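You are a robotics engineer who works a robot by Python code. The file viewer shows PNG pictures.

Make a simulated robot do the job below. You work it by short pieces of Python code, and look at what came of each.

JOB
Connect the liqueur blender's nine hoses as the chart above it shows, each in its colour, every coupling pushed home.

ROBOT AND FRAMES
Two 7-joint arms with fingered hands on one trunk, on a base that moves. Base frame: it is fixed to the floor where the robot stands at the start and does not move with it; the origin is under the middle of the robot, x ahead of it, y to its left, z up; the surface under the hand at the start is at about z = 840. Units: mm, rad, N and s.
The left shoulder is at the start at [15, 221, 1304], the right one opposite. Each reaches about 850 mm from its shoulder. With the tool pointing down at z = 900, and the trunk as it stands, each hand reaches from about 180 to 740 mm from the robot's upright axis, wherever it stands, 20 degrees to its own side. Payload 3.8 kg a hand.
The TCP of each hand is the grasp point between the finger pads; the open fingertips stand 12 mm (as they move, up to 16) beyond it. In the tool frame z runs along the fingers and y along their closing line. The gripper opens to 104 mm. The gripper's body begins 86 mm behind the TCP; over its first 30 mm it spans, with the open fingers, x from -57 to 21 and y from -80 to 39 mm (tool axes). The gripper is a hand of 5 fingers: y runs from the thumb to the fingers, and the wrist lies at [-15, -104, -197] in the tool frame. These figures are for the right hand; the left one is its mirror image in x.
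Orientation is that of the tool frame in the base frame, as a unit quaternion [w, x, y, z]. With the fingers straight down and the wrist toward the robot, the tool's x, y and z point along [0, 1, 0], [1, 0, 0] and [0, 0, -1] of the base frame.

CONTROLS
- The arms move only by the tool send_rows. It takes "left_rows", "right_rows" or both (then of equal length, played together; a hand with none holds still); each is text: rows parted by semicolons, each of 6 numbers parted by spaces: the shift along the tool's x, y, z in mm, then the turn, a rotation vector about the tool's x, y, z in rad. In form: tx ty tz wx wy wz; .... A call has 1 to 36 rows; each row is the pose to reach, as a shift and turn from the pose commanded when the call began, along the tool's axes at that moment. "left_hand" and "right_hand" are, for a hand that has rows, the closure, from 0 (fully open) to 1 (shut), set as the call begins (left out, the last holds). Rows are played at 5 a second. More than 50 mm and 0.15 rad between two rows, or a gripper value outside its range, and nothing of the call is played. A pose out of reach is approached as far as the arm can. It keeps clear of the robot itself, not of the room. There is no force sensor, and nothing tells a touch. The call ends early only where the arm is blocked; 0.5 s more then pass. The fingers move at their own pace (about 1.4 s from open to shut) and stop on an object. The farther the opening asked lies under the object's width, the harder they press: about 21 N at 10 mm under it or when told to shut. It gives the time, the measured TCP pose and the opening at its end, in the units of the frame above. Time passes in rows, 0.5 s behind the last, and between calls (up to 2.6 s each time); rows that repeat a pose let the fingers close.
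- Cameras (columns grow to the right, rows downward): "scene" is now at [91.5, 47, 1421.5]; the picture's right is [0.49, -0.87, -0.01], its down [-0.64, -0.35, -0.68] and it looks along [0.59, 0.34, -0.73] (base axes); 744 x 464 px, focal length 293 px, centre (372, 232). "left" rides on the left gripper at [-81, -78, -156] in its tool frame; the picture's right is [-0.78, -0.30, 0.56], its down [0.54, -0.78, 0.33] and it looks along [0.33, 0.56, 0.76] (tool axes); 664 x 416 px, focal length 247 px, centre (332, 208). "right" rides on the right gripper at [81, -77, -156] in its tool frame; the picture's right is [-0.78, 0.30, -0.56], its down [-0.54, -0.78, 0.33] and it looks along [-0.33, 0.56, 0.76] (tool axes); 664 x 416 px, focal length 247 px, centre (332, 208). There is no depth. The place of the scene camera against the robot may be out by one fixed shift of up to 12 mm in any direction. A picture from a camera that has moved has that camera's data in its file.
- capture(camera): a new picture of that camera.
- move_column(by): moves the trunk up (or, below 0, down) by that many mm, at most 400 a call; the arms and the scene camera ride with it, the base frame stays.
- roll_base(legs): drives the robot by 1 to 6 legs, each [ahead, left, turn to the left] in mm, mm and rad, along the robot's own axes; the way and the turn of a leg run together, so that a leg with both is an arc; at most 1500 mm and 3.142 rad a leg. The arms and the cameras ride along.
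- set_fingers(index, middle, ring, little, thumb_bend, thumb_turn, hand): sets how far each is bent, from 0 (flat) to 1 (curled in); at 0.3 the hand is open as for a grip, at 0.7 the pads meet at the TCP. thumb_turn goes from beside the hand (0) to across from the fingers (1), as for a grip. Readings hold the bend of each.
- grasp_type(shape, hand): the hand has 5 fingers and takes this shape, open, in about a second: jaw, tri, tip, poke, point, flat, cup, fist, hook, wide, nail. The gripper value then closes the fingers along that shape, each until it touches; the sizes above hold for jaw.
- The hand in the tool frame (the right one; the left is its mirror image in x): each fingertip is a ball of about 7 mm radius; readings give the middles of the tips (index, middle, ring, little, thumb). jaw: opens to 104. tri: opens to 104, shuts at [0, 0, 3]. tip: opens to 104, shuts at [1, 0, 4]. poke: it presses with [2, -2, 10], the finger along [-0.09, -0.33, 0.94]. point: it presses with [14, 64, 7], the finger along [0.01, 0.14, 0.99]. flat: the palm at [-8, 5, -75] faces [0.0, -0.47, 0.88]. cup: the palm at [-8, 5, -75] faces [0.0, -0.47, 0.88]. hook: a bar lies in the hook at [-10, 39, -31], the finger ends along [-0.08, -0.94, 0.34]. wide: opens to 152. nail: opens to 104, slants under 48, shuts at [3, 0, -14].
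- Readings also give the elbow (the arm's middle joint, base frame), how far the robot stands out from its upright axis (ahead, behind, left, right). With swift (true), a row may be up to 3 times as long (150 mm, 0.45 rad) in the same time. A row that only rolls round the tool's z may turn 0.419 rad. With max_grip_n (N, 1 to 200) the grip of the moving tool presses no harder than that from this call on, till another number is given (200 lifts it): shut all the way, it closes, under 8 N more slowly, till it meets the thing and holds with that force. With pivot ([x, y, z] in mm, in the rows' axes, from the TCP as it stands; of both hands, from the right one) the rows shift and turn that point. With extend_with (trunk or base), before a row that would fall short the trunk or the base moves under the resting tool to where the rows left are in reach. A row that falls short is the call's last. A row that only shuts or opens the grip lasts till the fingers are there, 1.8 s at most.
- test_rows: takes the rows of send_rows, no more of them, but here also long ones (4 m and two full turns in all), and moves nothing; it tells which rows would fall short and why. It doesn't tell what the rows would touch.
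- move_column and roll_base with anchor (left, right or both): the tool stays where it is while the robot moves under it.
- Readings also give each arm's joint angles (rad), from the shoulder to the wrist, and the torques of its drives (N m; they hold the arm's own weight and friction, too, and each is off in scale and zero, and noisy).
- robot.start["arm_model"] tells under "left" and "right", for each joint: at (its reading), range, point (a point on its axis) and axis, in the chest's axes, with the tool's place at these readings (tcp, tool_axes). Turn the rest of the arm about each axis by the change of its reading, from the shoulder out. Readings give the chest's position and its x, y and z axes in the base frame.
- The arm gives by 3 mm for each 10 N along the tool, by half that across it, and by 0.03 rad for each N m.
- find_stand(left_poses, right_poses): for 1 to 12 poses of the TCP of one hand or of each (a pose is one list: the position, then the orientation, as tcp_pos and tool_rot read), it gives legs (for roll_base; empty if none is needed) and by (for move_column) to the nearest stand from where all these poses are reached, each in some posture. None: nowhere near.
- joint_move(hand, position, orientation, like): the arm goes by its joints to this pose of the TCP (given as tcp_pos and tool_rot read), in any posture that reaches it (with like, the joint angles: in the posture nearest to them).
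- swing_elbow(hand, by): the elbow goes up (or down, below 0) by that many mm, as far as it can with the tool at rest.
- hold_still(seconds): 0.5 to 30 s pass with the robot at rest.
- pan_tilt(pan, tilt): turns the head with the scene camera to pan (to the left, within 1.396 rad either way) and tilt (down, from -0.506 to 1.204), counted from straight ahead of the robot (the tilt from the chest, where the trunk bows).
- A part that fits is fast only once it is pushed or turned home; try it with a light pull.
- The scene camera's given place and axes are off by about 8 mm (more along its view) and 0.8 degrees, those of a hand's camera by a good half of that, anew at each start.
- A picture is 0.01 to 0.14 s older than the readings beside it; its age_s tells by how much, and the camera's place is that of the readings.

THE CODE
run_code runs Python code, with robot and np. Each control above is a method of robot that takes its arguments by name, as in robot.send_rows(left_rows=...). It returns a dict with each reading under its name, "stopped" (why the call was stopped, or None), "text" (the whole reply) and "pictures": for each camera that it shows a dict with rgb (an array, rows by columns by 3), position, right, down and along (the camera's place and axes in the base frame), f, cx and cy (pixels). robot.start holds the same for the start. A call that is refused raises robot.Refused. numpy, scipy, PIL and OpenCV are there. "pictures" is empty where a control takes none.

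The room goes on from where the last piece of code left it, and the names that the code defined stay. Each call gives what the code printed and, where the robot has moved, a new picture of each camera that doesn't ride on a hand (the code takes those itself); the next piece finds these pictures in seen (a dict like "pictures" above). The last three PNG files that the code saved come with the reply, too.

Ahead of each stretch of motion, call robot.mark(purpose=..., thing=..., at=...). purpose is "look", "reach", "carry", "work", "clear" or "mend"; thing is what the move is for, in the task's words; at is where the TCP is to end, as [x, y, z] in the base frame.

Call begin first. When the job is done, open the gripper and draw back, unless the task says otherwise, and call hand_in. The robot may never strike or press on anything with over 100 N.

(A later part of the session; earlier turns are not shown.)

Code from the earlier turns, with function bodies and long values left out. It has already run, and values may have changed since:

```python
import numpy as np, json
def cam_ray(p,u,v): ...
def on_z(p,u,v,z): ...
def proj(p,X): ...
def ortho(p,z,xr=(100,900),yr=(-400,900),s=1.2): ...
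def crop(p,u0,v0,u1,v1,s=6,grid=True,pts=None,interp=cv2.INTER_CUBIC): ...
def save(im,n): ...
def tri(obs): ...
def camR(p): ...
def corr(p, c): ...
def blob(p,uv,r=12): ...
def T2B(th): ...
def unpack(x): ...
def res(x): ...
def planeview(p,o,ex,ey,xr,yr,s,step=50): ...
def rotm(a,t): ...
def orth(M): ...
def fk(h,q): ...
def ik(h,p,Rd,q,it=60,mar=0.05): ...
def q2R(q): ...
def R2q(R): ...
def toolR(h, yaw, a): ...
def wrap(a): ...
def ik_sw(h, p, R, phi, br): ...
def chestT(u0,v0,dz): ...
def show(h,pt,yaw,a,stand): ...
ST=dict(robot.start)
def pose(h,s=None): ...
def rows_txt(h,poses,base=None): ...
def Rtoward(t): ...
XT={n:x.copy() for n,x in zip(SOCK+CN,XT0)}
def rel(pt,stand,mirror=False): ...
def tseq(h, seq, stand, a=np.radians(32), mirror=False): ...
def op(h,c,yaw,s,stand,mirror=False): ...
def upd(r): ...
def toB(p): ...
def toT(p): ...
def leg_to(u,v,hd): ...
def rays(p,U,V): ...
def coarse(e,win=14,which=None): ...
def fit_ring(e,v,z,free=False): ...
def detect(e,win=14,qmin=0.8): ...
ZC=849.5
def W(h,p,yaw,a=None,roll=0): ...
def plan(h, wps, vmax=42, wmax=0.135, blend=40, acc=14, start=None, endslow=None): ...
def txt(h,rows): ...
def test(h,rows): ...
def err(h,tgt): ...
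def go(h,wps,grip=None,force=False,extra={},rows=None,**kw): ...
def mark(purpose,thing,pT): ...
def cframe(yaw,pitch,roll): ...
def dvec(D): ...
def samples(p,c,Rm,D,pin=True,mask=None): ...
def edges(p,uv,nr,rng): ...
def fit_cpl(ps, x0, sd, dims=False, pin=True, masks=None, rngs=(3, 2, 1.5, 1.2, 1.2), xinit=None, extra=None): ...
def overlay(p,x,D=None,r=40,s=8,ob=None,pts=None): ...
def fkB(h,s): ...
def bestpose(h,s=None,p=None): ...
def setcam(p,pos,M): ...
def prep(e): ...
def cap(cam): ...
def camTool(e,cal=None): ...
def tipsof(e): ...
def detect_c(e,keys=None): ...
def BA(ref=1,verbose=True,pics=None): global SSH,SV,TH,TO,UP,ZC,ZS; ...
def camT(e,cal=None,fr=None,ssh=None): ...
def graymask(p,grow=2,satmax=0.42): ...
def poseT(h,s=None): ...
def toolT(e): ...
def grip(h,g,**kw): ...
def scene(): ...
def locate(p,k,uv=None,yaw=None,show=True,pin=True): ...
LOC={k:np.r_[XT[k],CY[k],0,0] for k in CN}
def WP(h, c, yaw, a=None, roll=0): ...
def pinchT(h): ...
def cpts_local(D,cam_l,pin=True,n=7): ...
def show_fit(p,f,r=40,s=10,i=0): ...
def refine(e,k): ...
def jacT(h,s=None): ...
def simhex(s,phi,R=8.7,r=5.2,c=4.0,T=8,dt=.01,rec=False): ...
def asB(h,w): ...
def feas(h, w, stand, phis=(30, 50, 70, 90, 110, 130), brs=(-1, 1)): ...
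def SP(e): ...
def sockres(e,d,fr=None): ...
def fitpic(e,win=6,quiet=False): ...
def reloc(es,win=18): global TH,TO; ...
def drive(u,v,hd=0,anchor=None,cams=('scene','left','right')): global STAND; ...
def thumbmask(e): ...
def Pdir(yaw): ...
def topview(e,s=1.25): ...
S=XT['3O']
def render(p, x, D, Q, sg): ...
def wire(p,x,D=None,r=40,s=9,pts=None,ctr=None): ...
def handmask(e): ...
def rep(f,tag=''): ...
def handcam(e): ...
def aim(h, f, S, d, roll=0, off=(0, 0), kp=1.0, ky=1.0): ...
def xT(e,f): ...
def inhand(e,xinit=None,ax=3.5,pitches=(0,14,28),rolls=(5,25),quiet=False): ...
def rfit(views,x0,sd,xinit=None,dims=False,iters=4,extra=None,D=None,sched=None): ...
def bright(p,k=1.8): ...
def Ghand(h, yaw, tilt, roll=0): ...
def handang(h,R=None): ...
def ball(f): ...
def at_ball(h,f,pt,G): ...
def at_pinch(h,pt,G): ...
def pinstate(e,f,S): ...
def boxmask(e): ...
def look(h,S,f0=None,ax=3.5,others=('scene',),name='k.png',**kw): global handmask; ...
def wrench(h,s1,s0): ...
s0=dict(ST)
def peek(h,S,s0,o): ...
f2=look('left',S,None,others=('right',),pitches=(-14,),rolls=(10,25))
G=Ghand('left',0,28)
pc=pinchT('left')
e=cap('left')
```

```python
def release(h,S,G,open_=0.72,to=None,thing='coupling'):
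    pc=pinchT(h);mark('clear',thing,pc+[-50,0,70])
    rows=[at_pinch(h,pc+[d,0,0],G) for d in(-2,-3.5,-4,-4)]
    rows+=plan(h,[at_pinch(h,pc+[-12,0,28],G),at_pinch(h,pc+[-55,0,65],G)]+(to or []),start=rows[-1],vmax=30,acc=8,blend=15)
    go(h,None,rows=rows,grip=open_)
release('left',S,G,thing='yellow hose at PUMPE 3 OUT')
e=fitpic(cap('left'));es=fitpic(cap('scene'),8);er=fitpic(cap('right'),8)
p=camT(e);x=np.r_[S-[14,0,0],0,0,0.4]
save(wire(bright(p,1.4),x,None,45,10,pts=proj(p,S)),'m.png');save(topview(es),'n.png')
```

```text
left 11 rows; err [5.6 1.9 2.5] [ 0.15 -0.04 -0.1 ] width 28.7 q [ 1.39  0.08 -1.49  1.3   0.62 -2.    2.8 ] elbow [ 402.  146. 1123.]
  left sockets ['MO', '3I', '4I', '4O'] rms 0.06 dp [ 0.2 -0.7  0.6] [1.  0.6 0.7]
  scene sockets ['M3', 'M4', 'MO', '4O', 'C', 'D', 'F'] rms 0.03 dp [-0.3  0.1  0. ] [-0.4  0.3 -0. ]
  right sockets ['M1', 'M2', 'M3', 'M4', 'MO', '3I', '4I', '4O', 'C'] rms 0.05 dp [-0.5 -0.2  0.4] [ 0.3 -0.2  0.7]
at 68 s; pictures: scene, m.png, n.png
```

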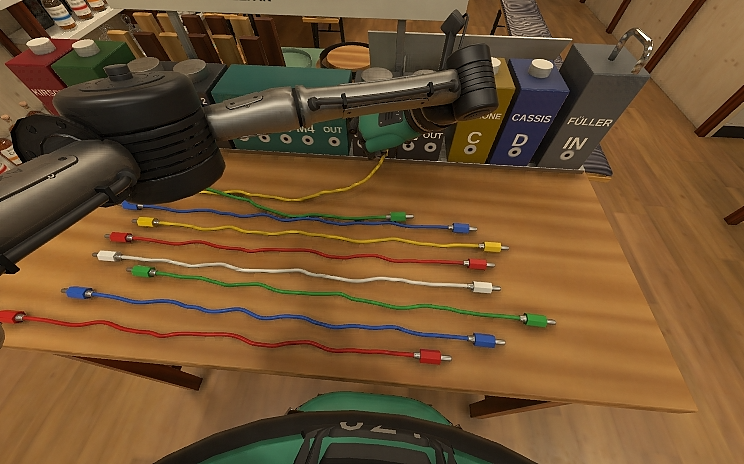

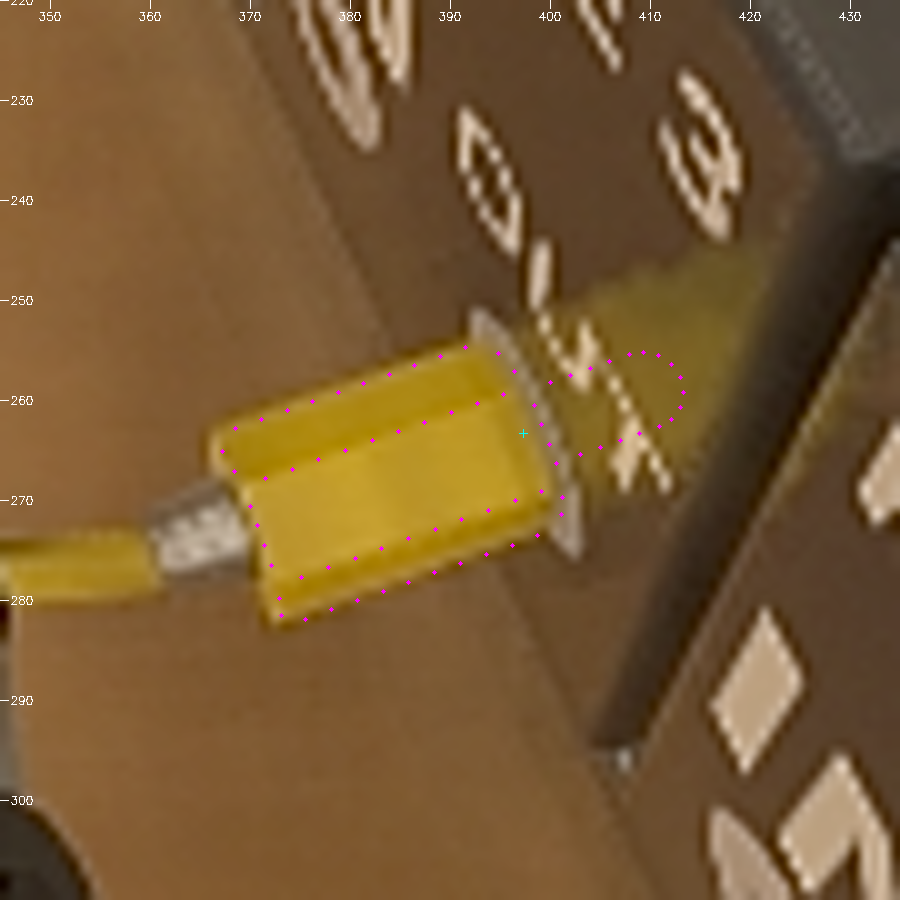

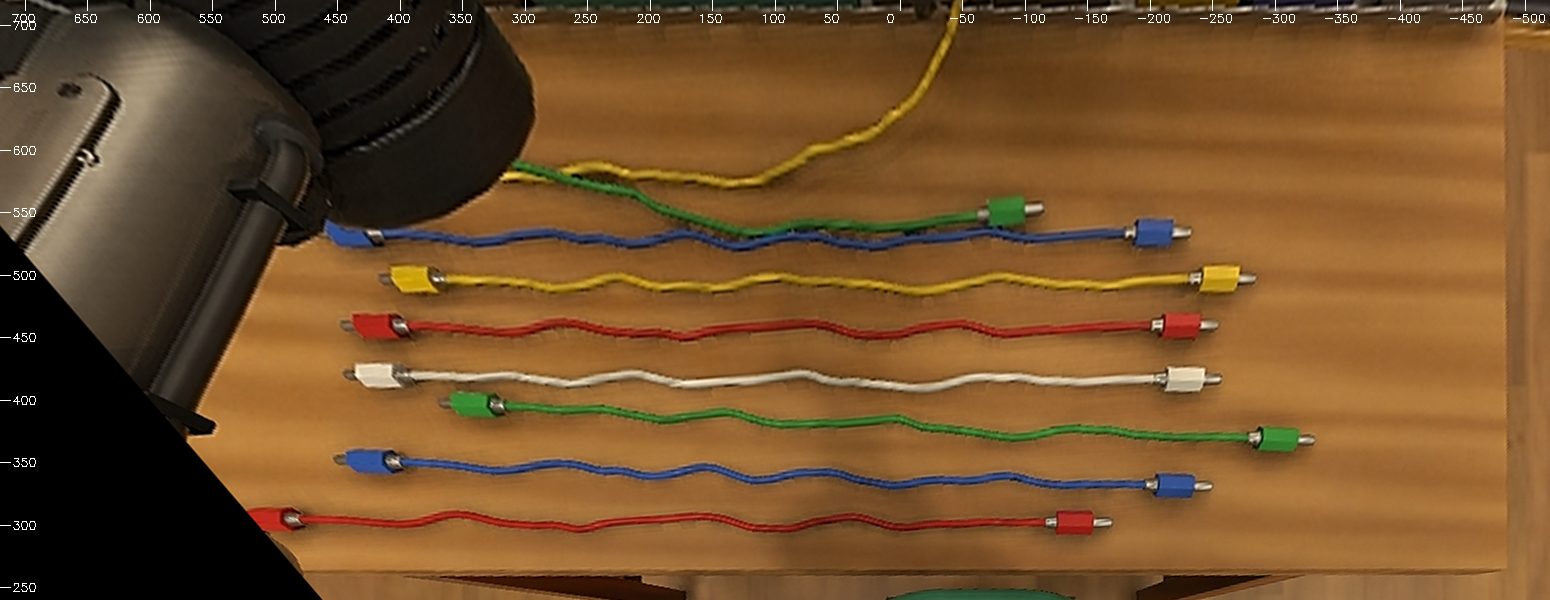

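```python
DONE={'3O':'y1R'}
CMD={}
def go(h,wps,grip=None,force=False,extra={},rows=None,**kw):
    base=poseT(h);rows=rows or plan(h,wps,**kw);assert len(rows)<=36,len(rows)
    ok,t=test(h,rows)
    if not ok and not force: raise RuntimeError(t)
    a={h+'_rows':txt(h,rows)};a.update(extra)
    if grip is not None:a[h+'_hand']=float(grip)
    r=upd(robot.send_rows(**a));e_=err(h,rows[-1]);CMD[h]=CMD.get(h,0)+e_[0]
    print(h,len(rows),'rows; err',*e_,'sum',CMD[h].round(1),'width',ST[h+'_width'],'q',np.round(ST[h+'_joint angles'],2),'elbow',toT(ST[h+'_elbow']).round());return r
def locate(e,k,uv=None,yaw=None,pt=None,r=25,s=8):
    p=camT(e);c0=on_z(p,*uv,ZC) if uv is not None else (np.r_[pt,ZC] if pt is not None else LOC[k][:3])
    y0=np.radians(yaw) if yaw is not None else LOC[k][3];m=None if e['cam']=='scene' else handmask(e)
    f=fit_cpl([p],np.r_[c0[:2],ZC,y0,0,0],np.array([5,5,.01,.2,.005,.005]),masks=[m],pin=False,rngs=(4,3,2))
    f=rfit([(p,m,e['cam'])],f['x'],np.array([5,5,.01,.2,.005,.01]),iters=3);old=LOC[k].copy();LOC[k]=f['x'].copy()
    print(k,f['x'][:3].round(1),'yaw',round(np.degrees(f['x'][3]),1),'moved',(f['x'][:2]-old[:2]).round(1),'rms',np.round(f['rms'],1))
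    return wire(p,f['x'],None,r,s)
i1=locate(es,'g1R',r=25,s=12)
save(i1,'m.png');save(planeview(camT(es),[0,0,ZC-4],[0,1,0],[1,0,0],(60,-260),(720,470),4),'n.png');save(planeview(camT(er),[0,0,ZC-4],[0,1,0],[1,0,0],(60,-260),(720,470),4),'o.png')
```

```text
g1R [547.3 -84.2 849.1] yaw -82.3 moved [-1.3  5.3] rms [19.6]
at 68 s; pictures: m.png, n.png, o.png
```

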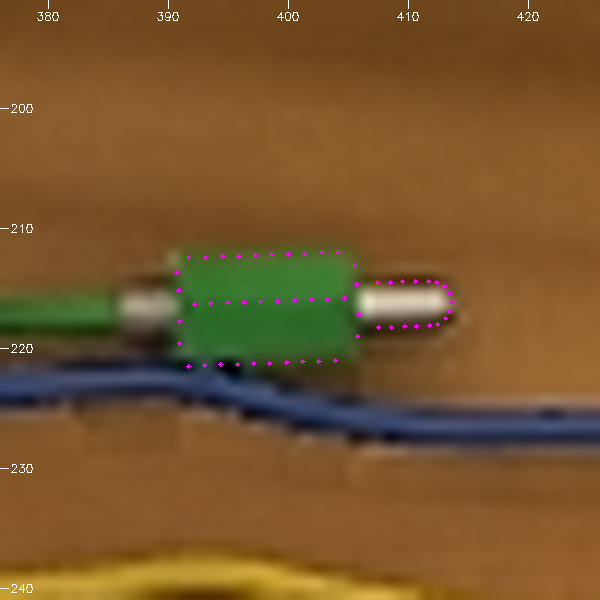

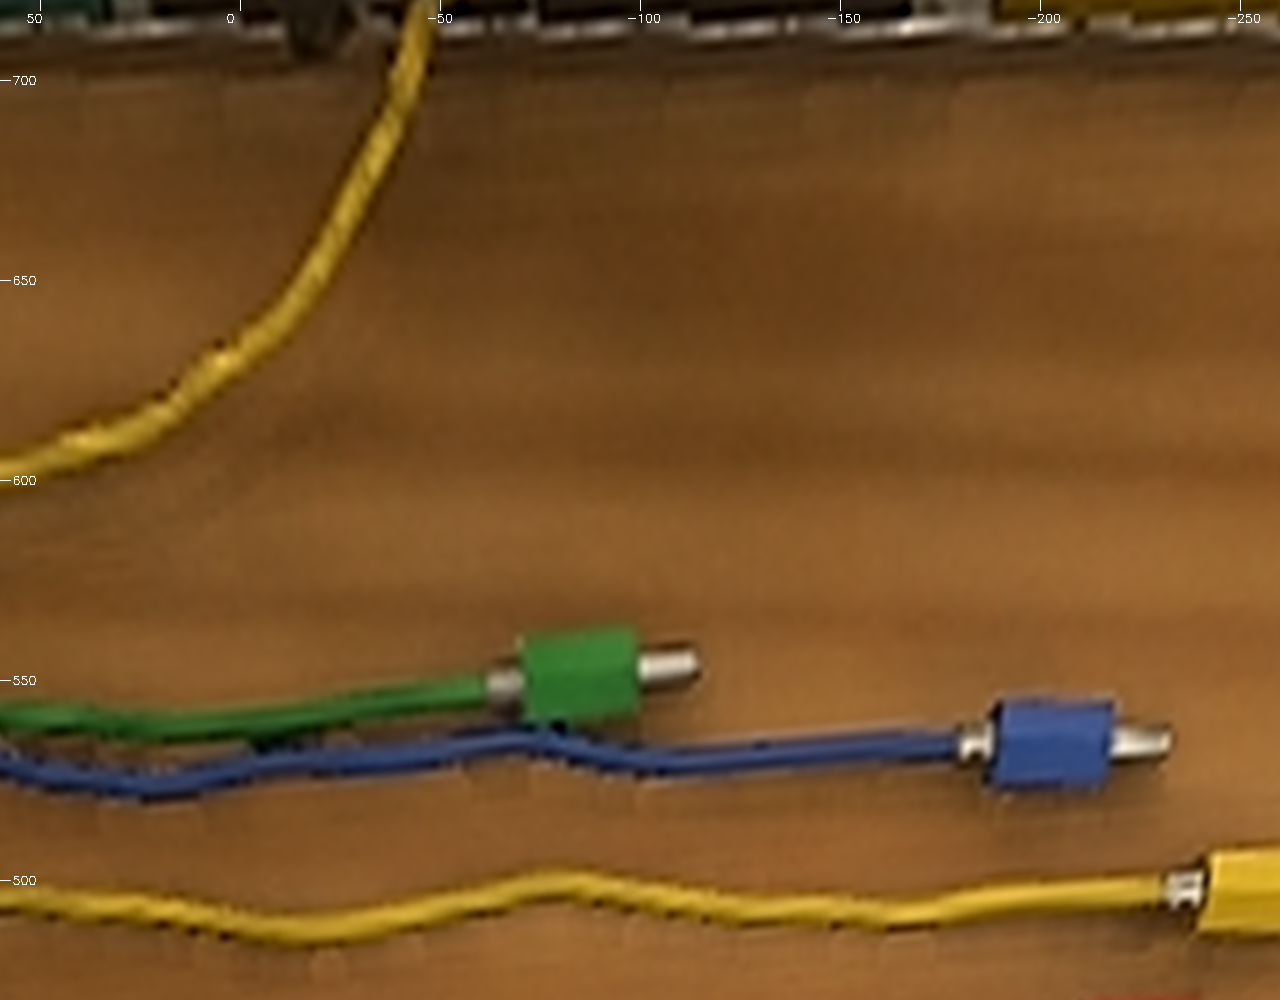

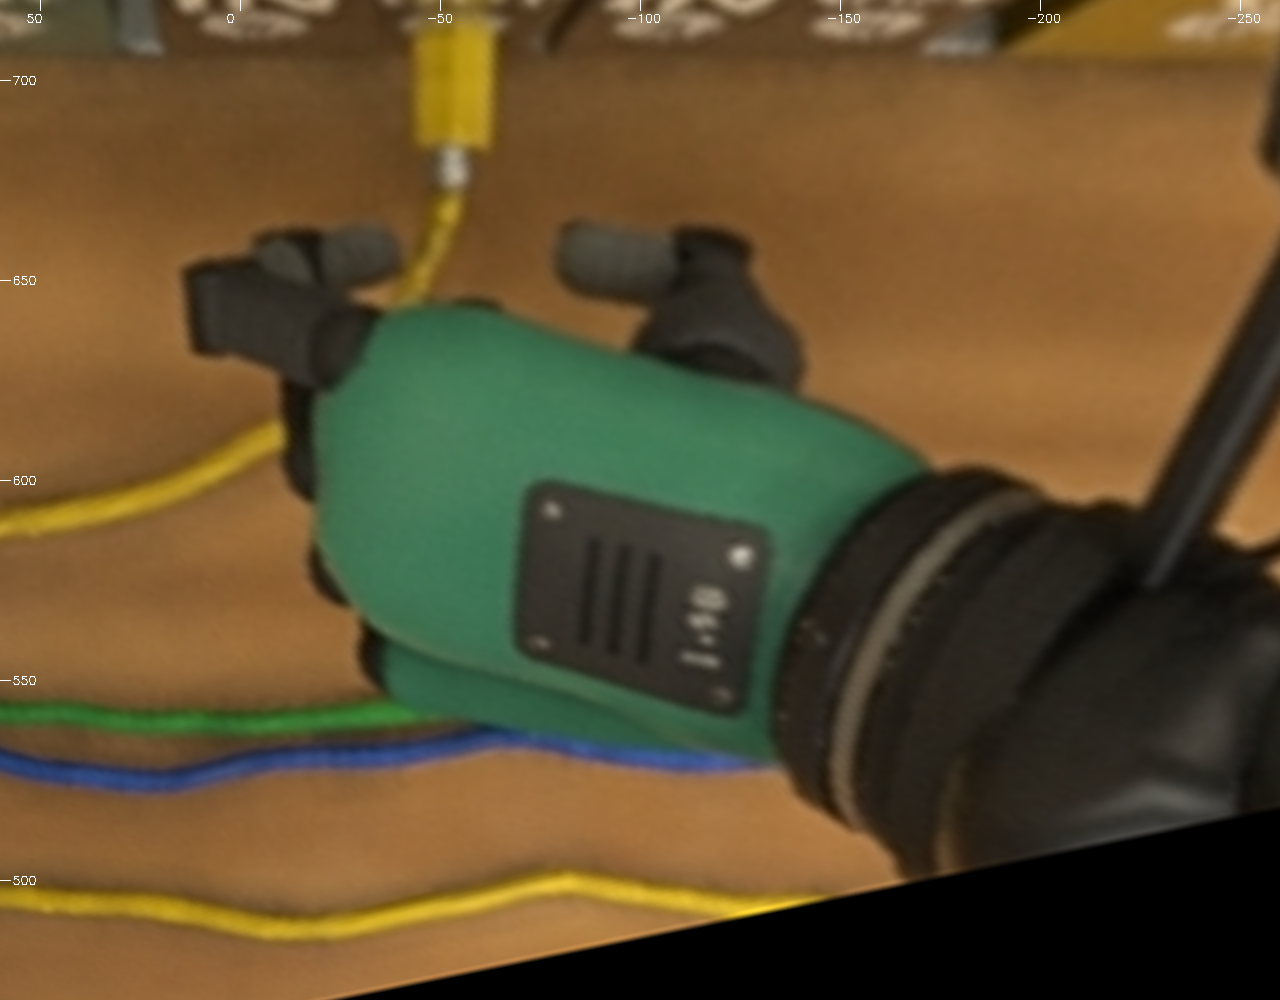

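```python
import inspect
es=cap('scene');el=cap('left');er=cap('right')
save(topview(es),'t1.png');save(np.concatenate([el['p']['rgb'],er['p']['rgb']],1),'t2.png')
from PIL import Image
save(np.array(Image.fromarray(es['p']['rgb']).resize((1488,928),Image.LANCZOS)),'t3.png')
print(pinchT('left'),handang('left'),poseT('right'),ST['left_joint angles'],ST['right_joint angles'])
print({k:np.round(v,1) for k,v in XT.items()})
```

```text
[644.81316323 -47.11246966 956.55354199] [-0.12368394 27.97990088 -0.16362624] (array([ 678.49380025,  -77.84859693, 1229.99998163]), array([[-0.00138655,  0.99999772, -0.00162654],
       [ 0.99999904,  0.00138645, -0.00006382],
       [-0.00006156, -0.00162663, -0.99999868]])) [1.388, 0.075, -1.492, 1.299, 0.625, -2.004, 2.8] [2.023, 0.264, -1.415, 1.199, -1.852, 1.545, -2.225]
{'A': array([704.7, 620.2, 889.2]), 'B': array([704.7, 530.2, 889.2]), '1I': array([704.7, 458.2, 889.2]), '1O': array([704.7, 412. , 889.2]), '2I': array([704.7, 363.1, 889.2]), '2O': array([704.7, 317. , 889.2]), 'M1': array([704.7, 257. , 889.2]), 'M2': array([704.7, 210. , 889.2]), 'M3': array([704.7, 162.8, 889.2]), 'M4': array([704.7, 115.8, 889.2]), 'MO': array([704.7,  58.8, 889.2]), '3I': array([704.7,  -2.1, 889.2]), '3O': array([704.7, -48.3, 889.2]), '4I': array([704.7, -97.4, 889.2]), '4O': array([ 704.7, -143.2,  889.2]), 'C': array([ 704.7, -225.4,  889.2]), 'D': array([ 704.7, -315.3,  889.2]), 'F': array([ 704.7, -420.5,  889.2]), 'g1L': array([668.8, 521.9, 849.1]), 'y1L': array([577.6, 347.9, 849.1]), 'b1L': array([530.8, 431.5, 849.1]), 'y2L': array([493.9, 381.7, 849.1]), 'r1L': array([457.2, 410.5, 849.1]), 'wL': array([418.2, 408.6, 849.1]), 'g2L': array([395.1, 334.3, 849.1]), 'b2L': array([350.2, 415.6, 849.1]), 'g1R': array([548.1, -89. , 849.1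]), 'y1R': array([ 615. , -281. ,  849.1]), 'b1R': array([ 530.6, -199.4,  849.1]), 'y2R': array([ 494.2, -251.2,  849.1]), 'r1R': array([ 457.2, -220.8,  849.1]), 'wR': array([ 414.7, -224.2,  849.1]), 'g2R': array([ 367.1, -297.5,  849.1]), 'b2R': array([ 330.4, -216.1,  849.1]), 'r2R': array([ 301.4, -137.6,  849.1]), 'r2L': array([304.4, 494.8, 849.1])}
at 68 s; pictures: t1.png, t2.png, t3.png
```

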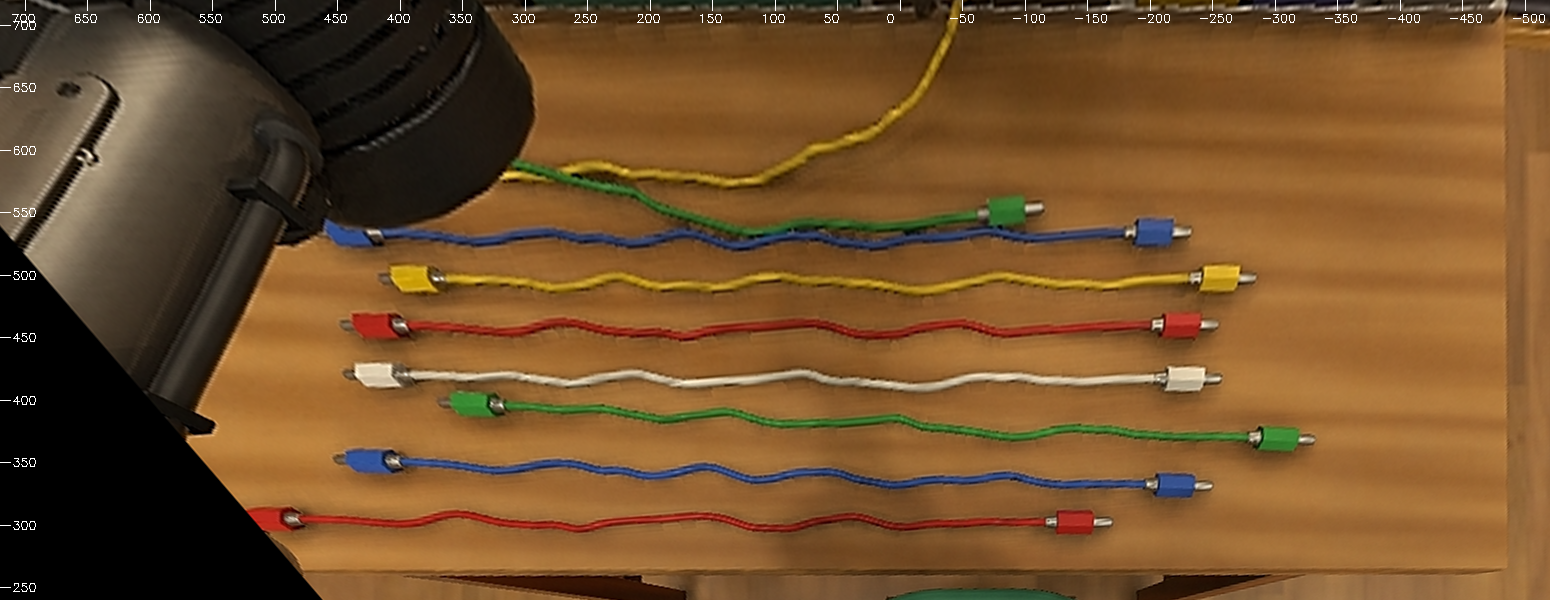

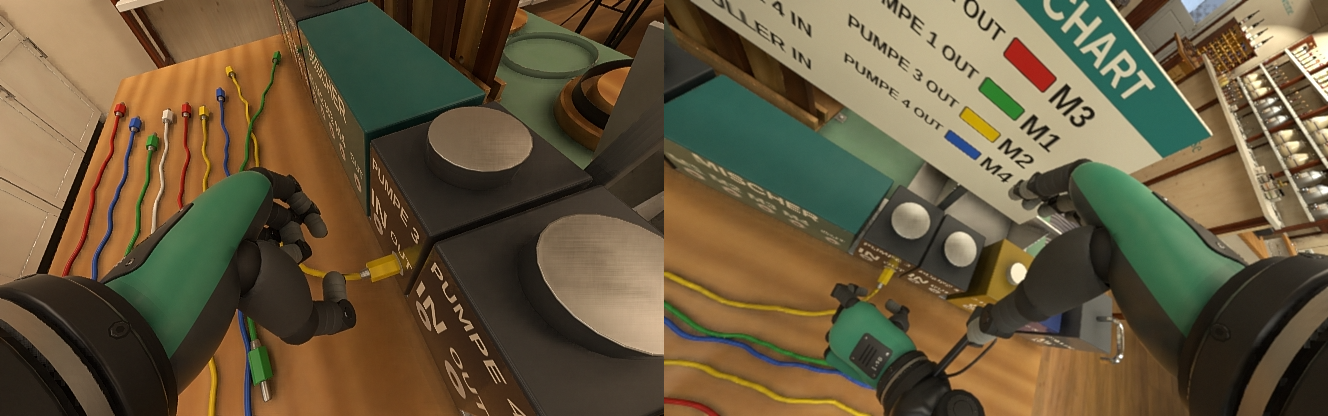

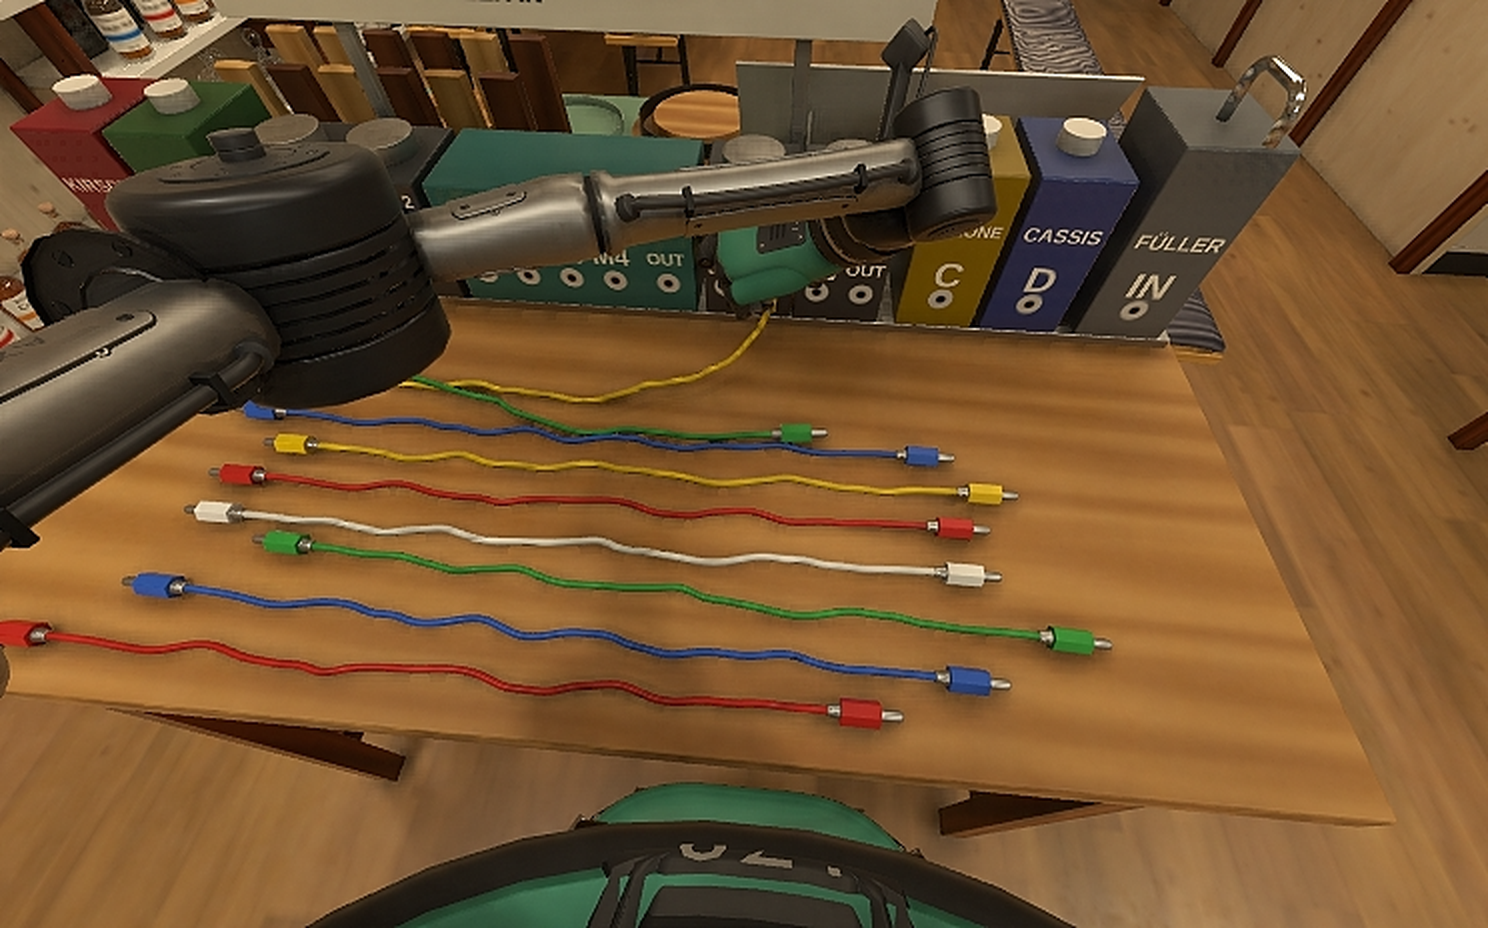

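```python
h='left';k='g1R'
el=fitpic(el);es=fitpic(es)
im1=locate(el,k,r=40,s=6)
c=LOC[k][:3].copy();yw=np.degrees(LOC[k][3]);pk=c-3.5*Pdir(yw)
mark('reach','green hose coupling',pk)
go(h,[WP(h,pk+[25,10,70],yw*0.65,np.radians(19)),WP(h,pk+[0,0,26],yw,None,-1)],vmax=42,blend=30)
e=fitpic(cap(h));print(pinchT(h),handang(h))
im2=locate(e,k,r=40,s=6)
save(np.concatenate([im1,im2],1),'g1a.png');save(crop(bright(e['p'],1.2),200,130,460,390,4),'g1b.png')
```

```text
left sockets ['MO', '3I', '4I', '4O'] rms 0.05 dp [ 0.2 -0.7  0.6] [1.2 0.5 0.7]
  scene sockets ['M3', 'M4', 'MO', '4O', 'C', 'D', 'F'] rms 0.03 dp [-0.3  0.1  0. ] [-0.4  0.3 -0. ]
g1R [548.4 -84.2 849.1] yaw -83.4 moved [1.1 0. ] rms [16.2]
left 15 rows; err [-1.2 -0.9 -2.1] [-0.32 -0.05  0.2 ] sum [-1.2 -0.9 -2.1] width 28.7 q [ 1.38  0.55 -1.76  1.95  0.5  -1.2   1.88] elbow [ 371.  283. 1124.]
  left sockets ['2O', 'M1', 'M2', 'M3', 'M4', 'MO', '3I', '4I', '4O', 'C'] rms 0.02 dp [-0.1  0.1 -0.4] [0.5 0.6 0.7]
[546.87856842 -82.44050655 873.11800483] [-83.31364686  15.3349071   -1.04943662]
g1R [547.3 -84.3 849.1] yaw -83.1 moved [-1.1 -0.2] rms [11.8]
at 71 s; pictures: scene, g1a.png, g1b.png
```

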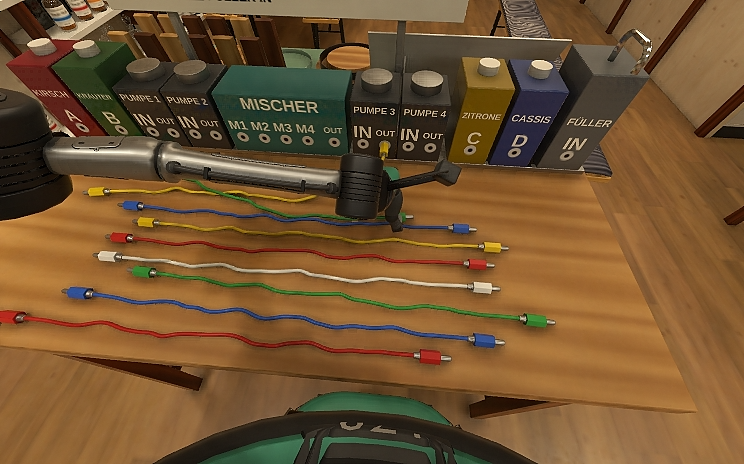

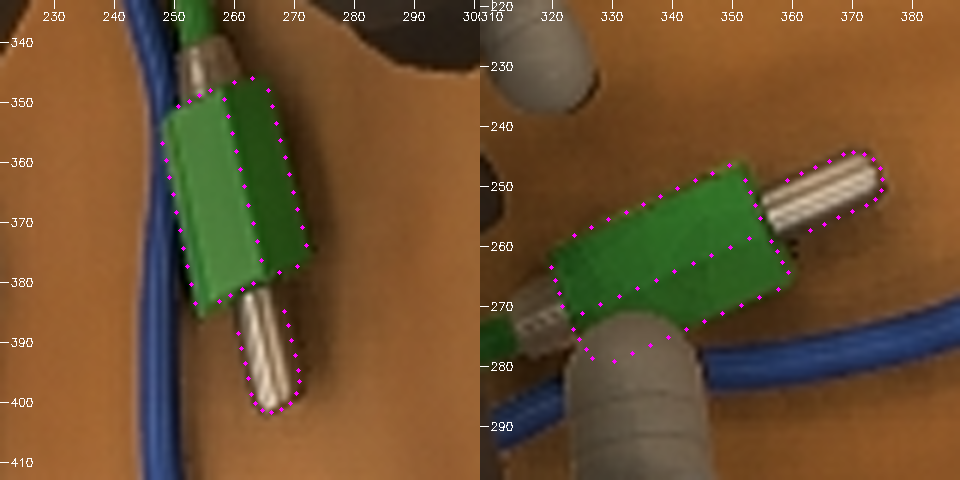

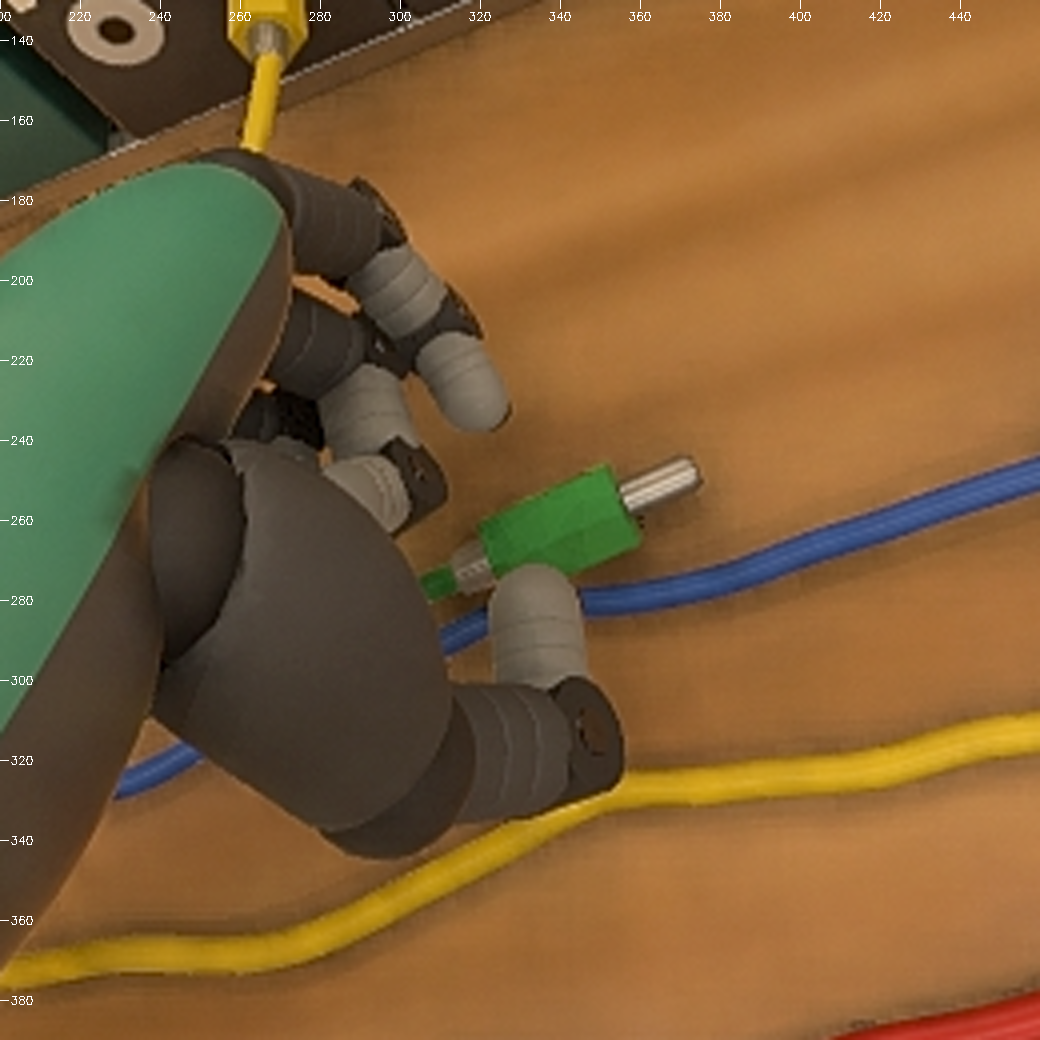

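```python
c=LOC[k][:3].copy();yw=np.degrees(LOC[k][3]);pk=c-3.5*Pdir(yw);n=Pdir(yw+90)
mark('reach','green hose coupling',pk+30*n)
rows=plan(h,[WP(h,pk+[0,0,6.5],yw,None,-1)],vmax=14,acc=8)
rows+=plan(h,[WP(h,pk+16*n+[0,0,6],yw+1,None,-1),WP(h,pk+36*n+[0,0,3],yw+4,None,-1)],start=rows[-1],vmax=10,acc=5,blend=8)
rows+=plan(h,[WP(h,pk+30*n+[0,0,3],yw+4,None,-1)],start=rows[-1],vmax=6,acc=5)
go(h,None,rows=rows)
e=fitpic(cap(h));print(pinchT(h),handang(h))
im2=locate(e,k,pt=(c+29*n)[:2],yaw=yw+5,r=40,s=8)
save(np.concatenate([im2,crop(bright(e['p'],1.2),250,180,410,340,4)],1),'g1c.png')
```

```text
left 11 rows; err [0.4 0.2 2.1] [ 0.19  0.   -0.05] sum [-0.8 -0.7  0. ] width 28.7 q [ 1.36  0.51 -1.76  1.82  0.49 -1.17  1.9 ] elbow [ 376.  270. 1114.]
  left sockets ['M1', 'M2', 'M3', 'M4', 'MO', '3I', '4I', '4O'] rms 0.02 dp [-0.4 -0.1  0.5] [0.5 0.7 1.1]
[577.81488454 -76.80385282 853.42171341] [-79.26096231  14.82875296  -1.03532016]
g1R [578.1 -80.6 849.1] yaw -73.6 moved [30.9  3.8] rms [11.4]
at 74 s; pictures: scene, g1c.png
```

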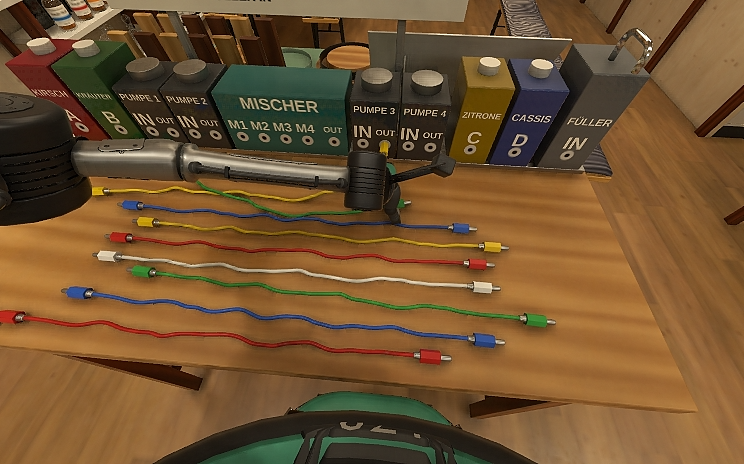

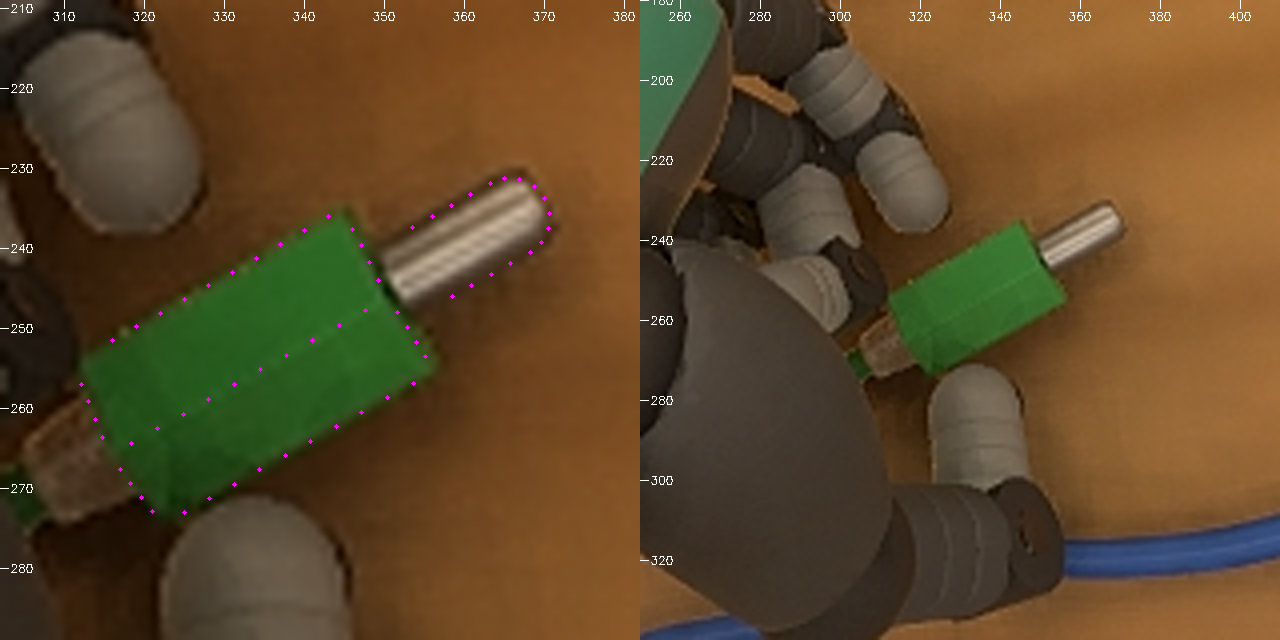

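```python
c=LOC[k][:3].copy();yw=np.degrees(LOC[k][3]);pk=c-3.5*Pdir(yw)
mark('reach','green hose coupling',pk)
go(h,[WP(h,pk+[0,0,-2.5],yw,None,-1)],vmax=6,acc=4)
print(pinchT(h))
grip(h,1.0,max_grip_n=5)
e0=fitpic(cap(h))
mark('carry','green hose coupling',pk+[0,0,16])
go(h,None,rows=[WP(h,pk+[0,0,z],yw,None,-1) for z in (4,11,16)])
e=fitpic(cap(h));print(pinchT(h),ST['left_fingertips'][0],ST['left_fingertips'][4])
f=inhand(e)
save(np.concatenate([crop(bright(e0['p'],1.3),295,215,375,295,8),wire(bright(camT(e),1.3),xT(e,f),None,40,8)],1),'g1d.png')
```

```text
left 3 rows; err [-0.6  2.2  3.3] [ 0.04  0.38 -0.03] sum [-1.4  1.5  3.3] width 28.5 q [ 1.33  0.48 -1.74  1.8   0.48 -1.25  1.97] elbow [ 372.  264. 1110.]
[576.64839515 -74.9621676  849.88203719]
width 12.7 tips [-2.2, 9.9, -13.6] [-1.6, -18.6, -15.0] [0.74, 0.94, 0.97, 0.98, 0.5, 1.0]
  left sockets ['2O', 'M1', 'M2', 'M3', 'M4', 'MO', '3I', '4I', '4O'] rms 0.02 dp [-0.3 -0.3  0.2] [0.8 0.5 1.3]
left 3 rows; err [ 3.1 -0.6 -2.9] [-0.01  0.02  0.05] sum [1.7 0.9 0.4] width 9.2 q [ 1.34  0.48 -1.72  1.82  0.49 -1.27  1.96] elbow [ 375.  262. 1110.]
  left sockets ['2I', '2O', 'M1', 'M2', 'M3', 'M4', 'MO', '3I', '4I', '4O', 'C'] rms 0.03 dp [-0.3  0.2  0. ] [-0.3 -0.5 -0.3]
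[579.53709263 -77.23776481 861.66422157] [-4.6, 12.1, -12.0] [-2.5, -16.0, -13.6]
   starts: [(11.9, 1, 46), (12.4, 0, 3), (19.5, 2, 15), (19.6, 3, 15), (19.7, 4, 14), (19.8, 2, 14)]
hand tip [35.7 -0.5 -3.1] [ 5.7  0.  -3.7] ypr [-1.   1.  46.1] sd [0.1 0.2 0.3] [0.3 0.5 0.7] rms [12.]
at 77 s; pictures: scene, g1d.png
```

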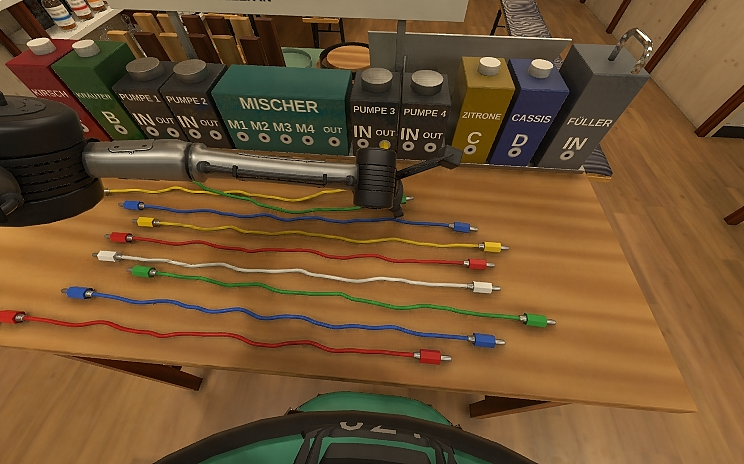

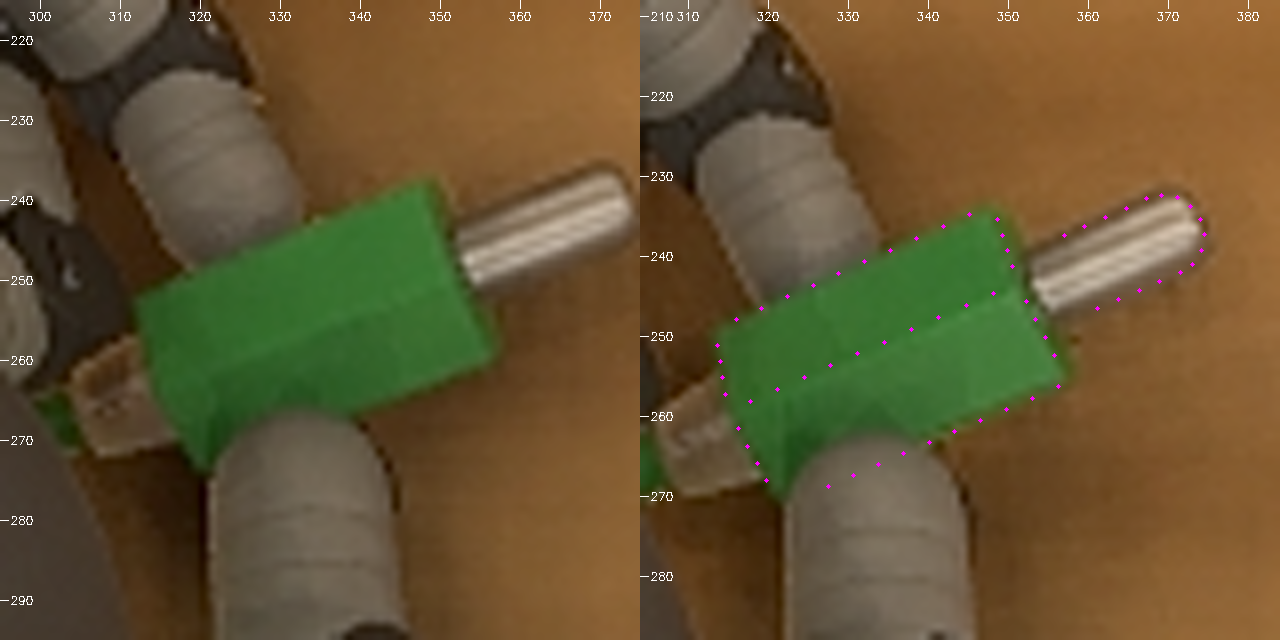

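```python
grip(h,1.0,max_grip_n=13)
e=fitpic(cap(h));print(pinchT(h))
f1=inhand(e,f['x'])
save(np.concatenate([crop(bright(e['p'],1.3),295,215,375,295,8),wire(bright(camT(e),1.3),xT(e,f1),None,40,8)],1),'g1e.png')
```

```text
width 8.7 tips [-3.1, 12.0, -11.8] [-3.4, -14.6, -16.2] [0.73, 1.0, 1.0, 1.0, 0.5, 1.0]
  left sockets ['2I', '2O', 'M1', 'M2', 'M3', 'M4', 'MO', '3I', '4I', '4O', 'C'] rms 0.03 dp [-0.3  0.3 -0. ] [0.3 0.4 1.2]
[579.62367699 -77.25693129 862.22584697]
   starts: [(11.9, 1, 37), (11.9, 1, 37), (11.9, 1, 37), (14.2, -1, 13), (14.2, -1, 13), (19.8, 2, 16), (19.9, 2, 15)]
hand tip [35.3  0.2 -1.4] [ 5.3  0.5 -1.8] ypr [-0.4  0.7 37.5] sd [0.1 0.2 0.3] [0.2 0.5 0.7] rms [12.1]
at 78 s; pictures: scene, g1e.png
```

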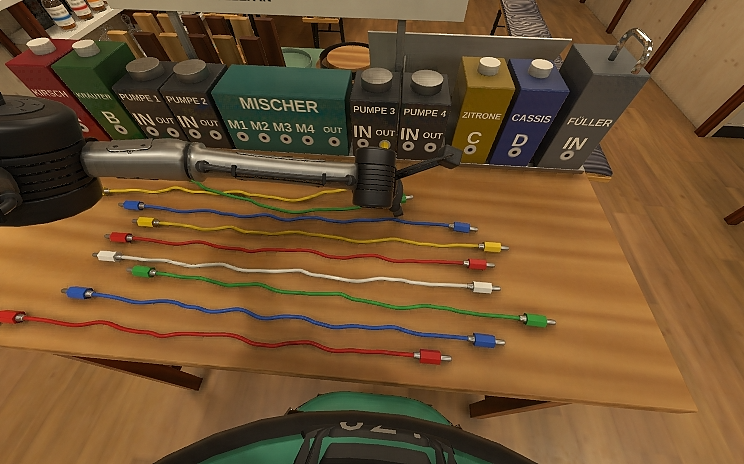

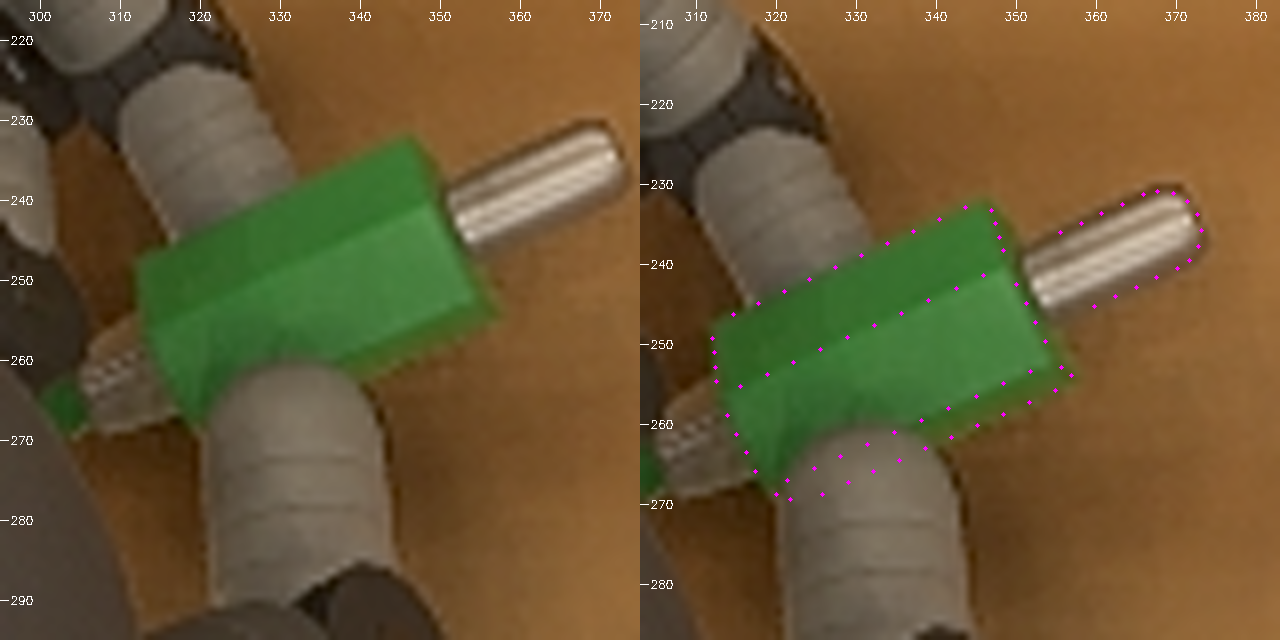

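```python
S=XT['M1'].copy();f=f1
print(ST['left_fingertips'])
G=Ghand(h,0,24,0)
pc=pinchT(h)
mark('carry','green hose coupling',S+[-22,0,0])
wps=[WP(h,pc+[0,8,30],yw+4,None,-1),WP(h,[592,10,915],-50,np.radians(15)),WP(h,[615,170,905],-18,np.radians(18)),at_ball(h,f,S+[-40,-4,3],Ghand(h,-2,23,0)),at_ball(h,f,S+[-16,0,0],G)]
go(h,wps,vmax=32,acc=10,blend=35,endslow=(10,6))
print(ST['left_width'],ST['left_fingertips'][0],ST['left_fingertips'][4])
f=look(h,S,f,name='g1f.png')
```

```text
[[-3.1, 12.0, -11.8], [8.1, -3.5, -58.4], [25.2, -3.2, -65.3], [36.6, -5.0, -70.5], [-3.4, -14.6, -16.2]]
left 18 rows; err [-3.2 -0.8  0.8] [ 0.21 -0.31  0.18] sum [-1.5  0.1  1.2] width 7.5 q [ 1.31  0.86 -1.56  1.62  0.61 -1.6   2.59] elbow [ 320.  358. 1127.]
7.5 [-3.2, 11.1, -12.7] [-5.1, -15.4, -15.2]
  left sockets ['2O', 'M1', 'M2'] rms 0.03 dp [ 0.3 -1.5  0.9] [1.  0.3 0.3]
hand tip [36.1  2.8 -1.5] [ 6.2  0.6 -2.6] ypr [ 4.3  2.3 36.6] sd [0.1 0.2 0.3] [0.3 0.4 0.7] rms [16.2] 
  tip-socket [-15.2   2.5   0.6] pin yaw,pitch [ 4.5 11.6] pinch-socket [-51.1  -0.1  -3.2] hand [ 0.2 24.3 -0.3]
at 82 s; pictures: scene, g1f.png
```

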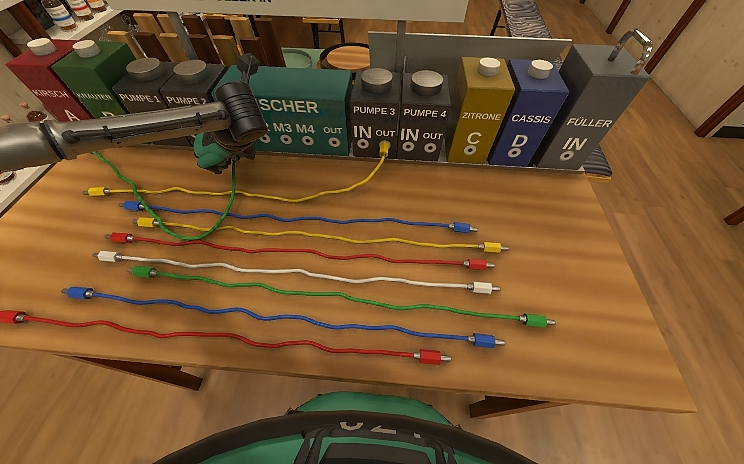

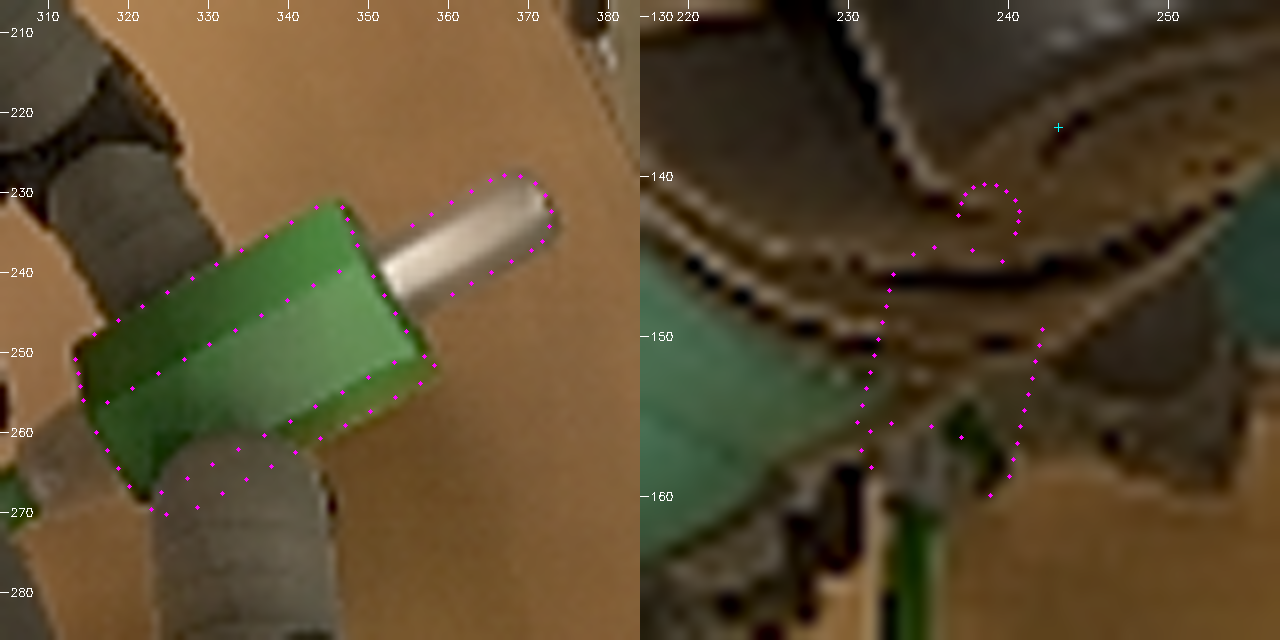

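```python
e=f['e'];es=fitpic(cap('scene'))
save(topview(es),'g1g.png')
save(crop(bright(e['p'],1.3),0,0,664,416,2,pts=proj(camT(e),S)),'g1h.png')
save(crop(bright(e['p'],1.5),330,170,430,270,8,pts=proj(camT(e),S)),'g1i.png')
```

```text
scene sockets ['M3', 'M4', 'MO', '3I', '4I', '4O', 'C', 'D', 'F'] rms 0.03 dp [-0.4  0.1  0. ] [-0.5  0.4  0. ]
at 82 s; pictures: g1g.png, g1h.png, g1i.png
```

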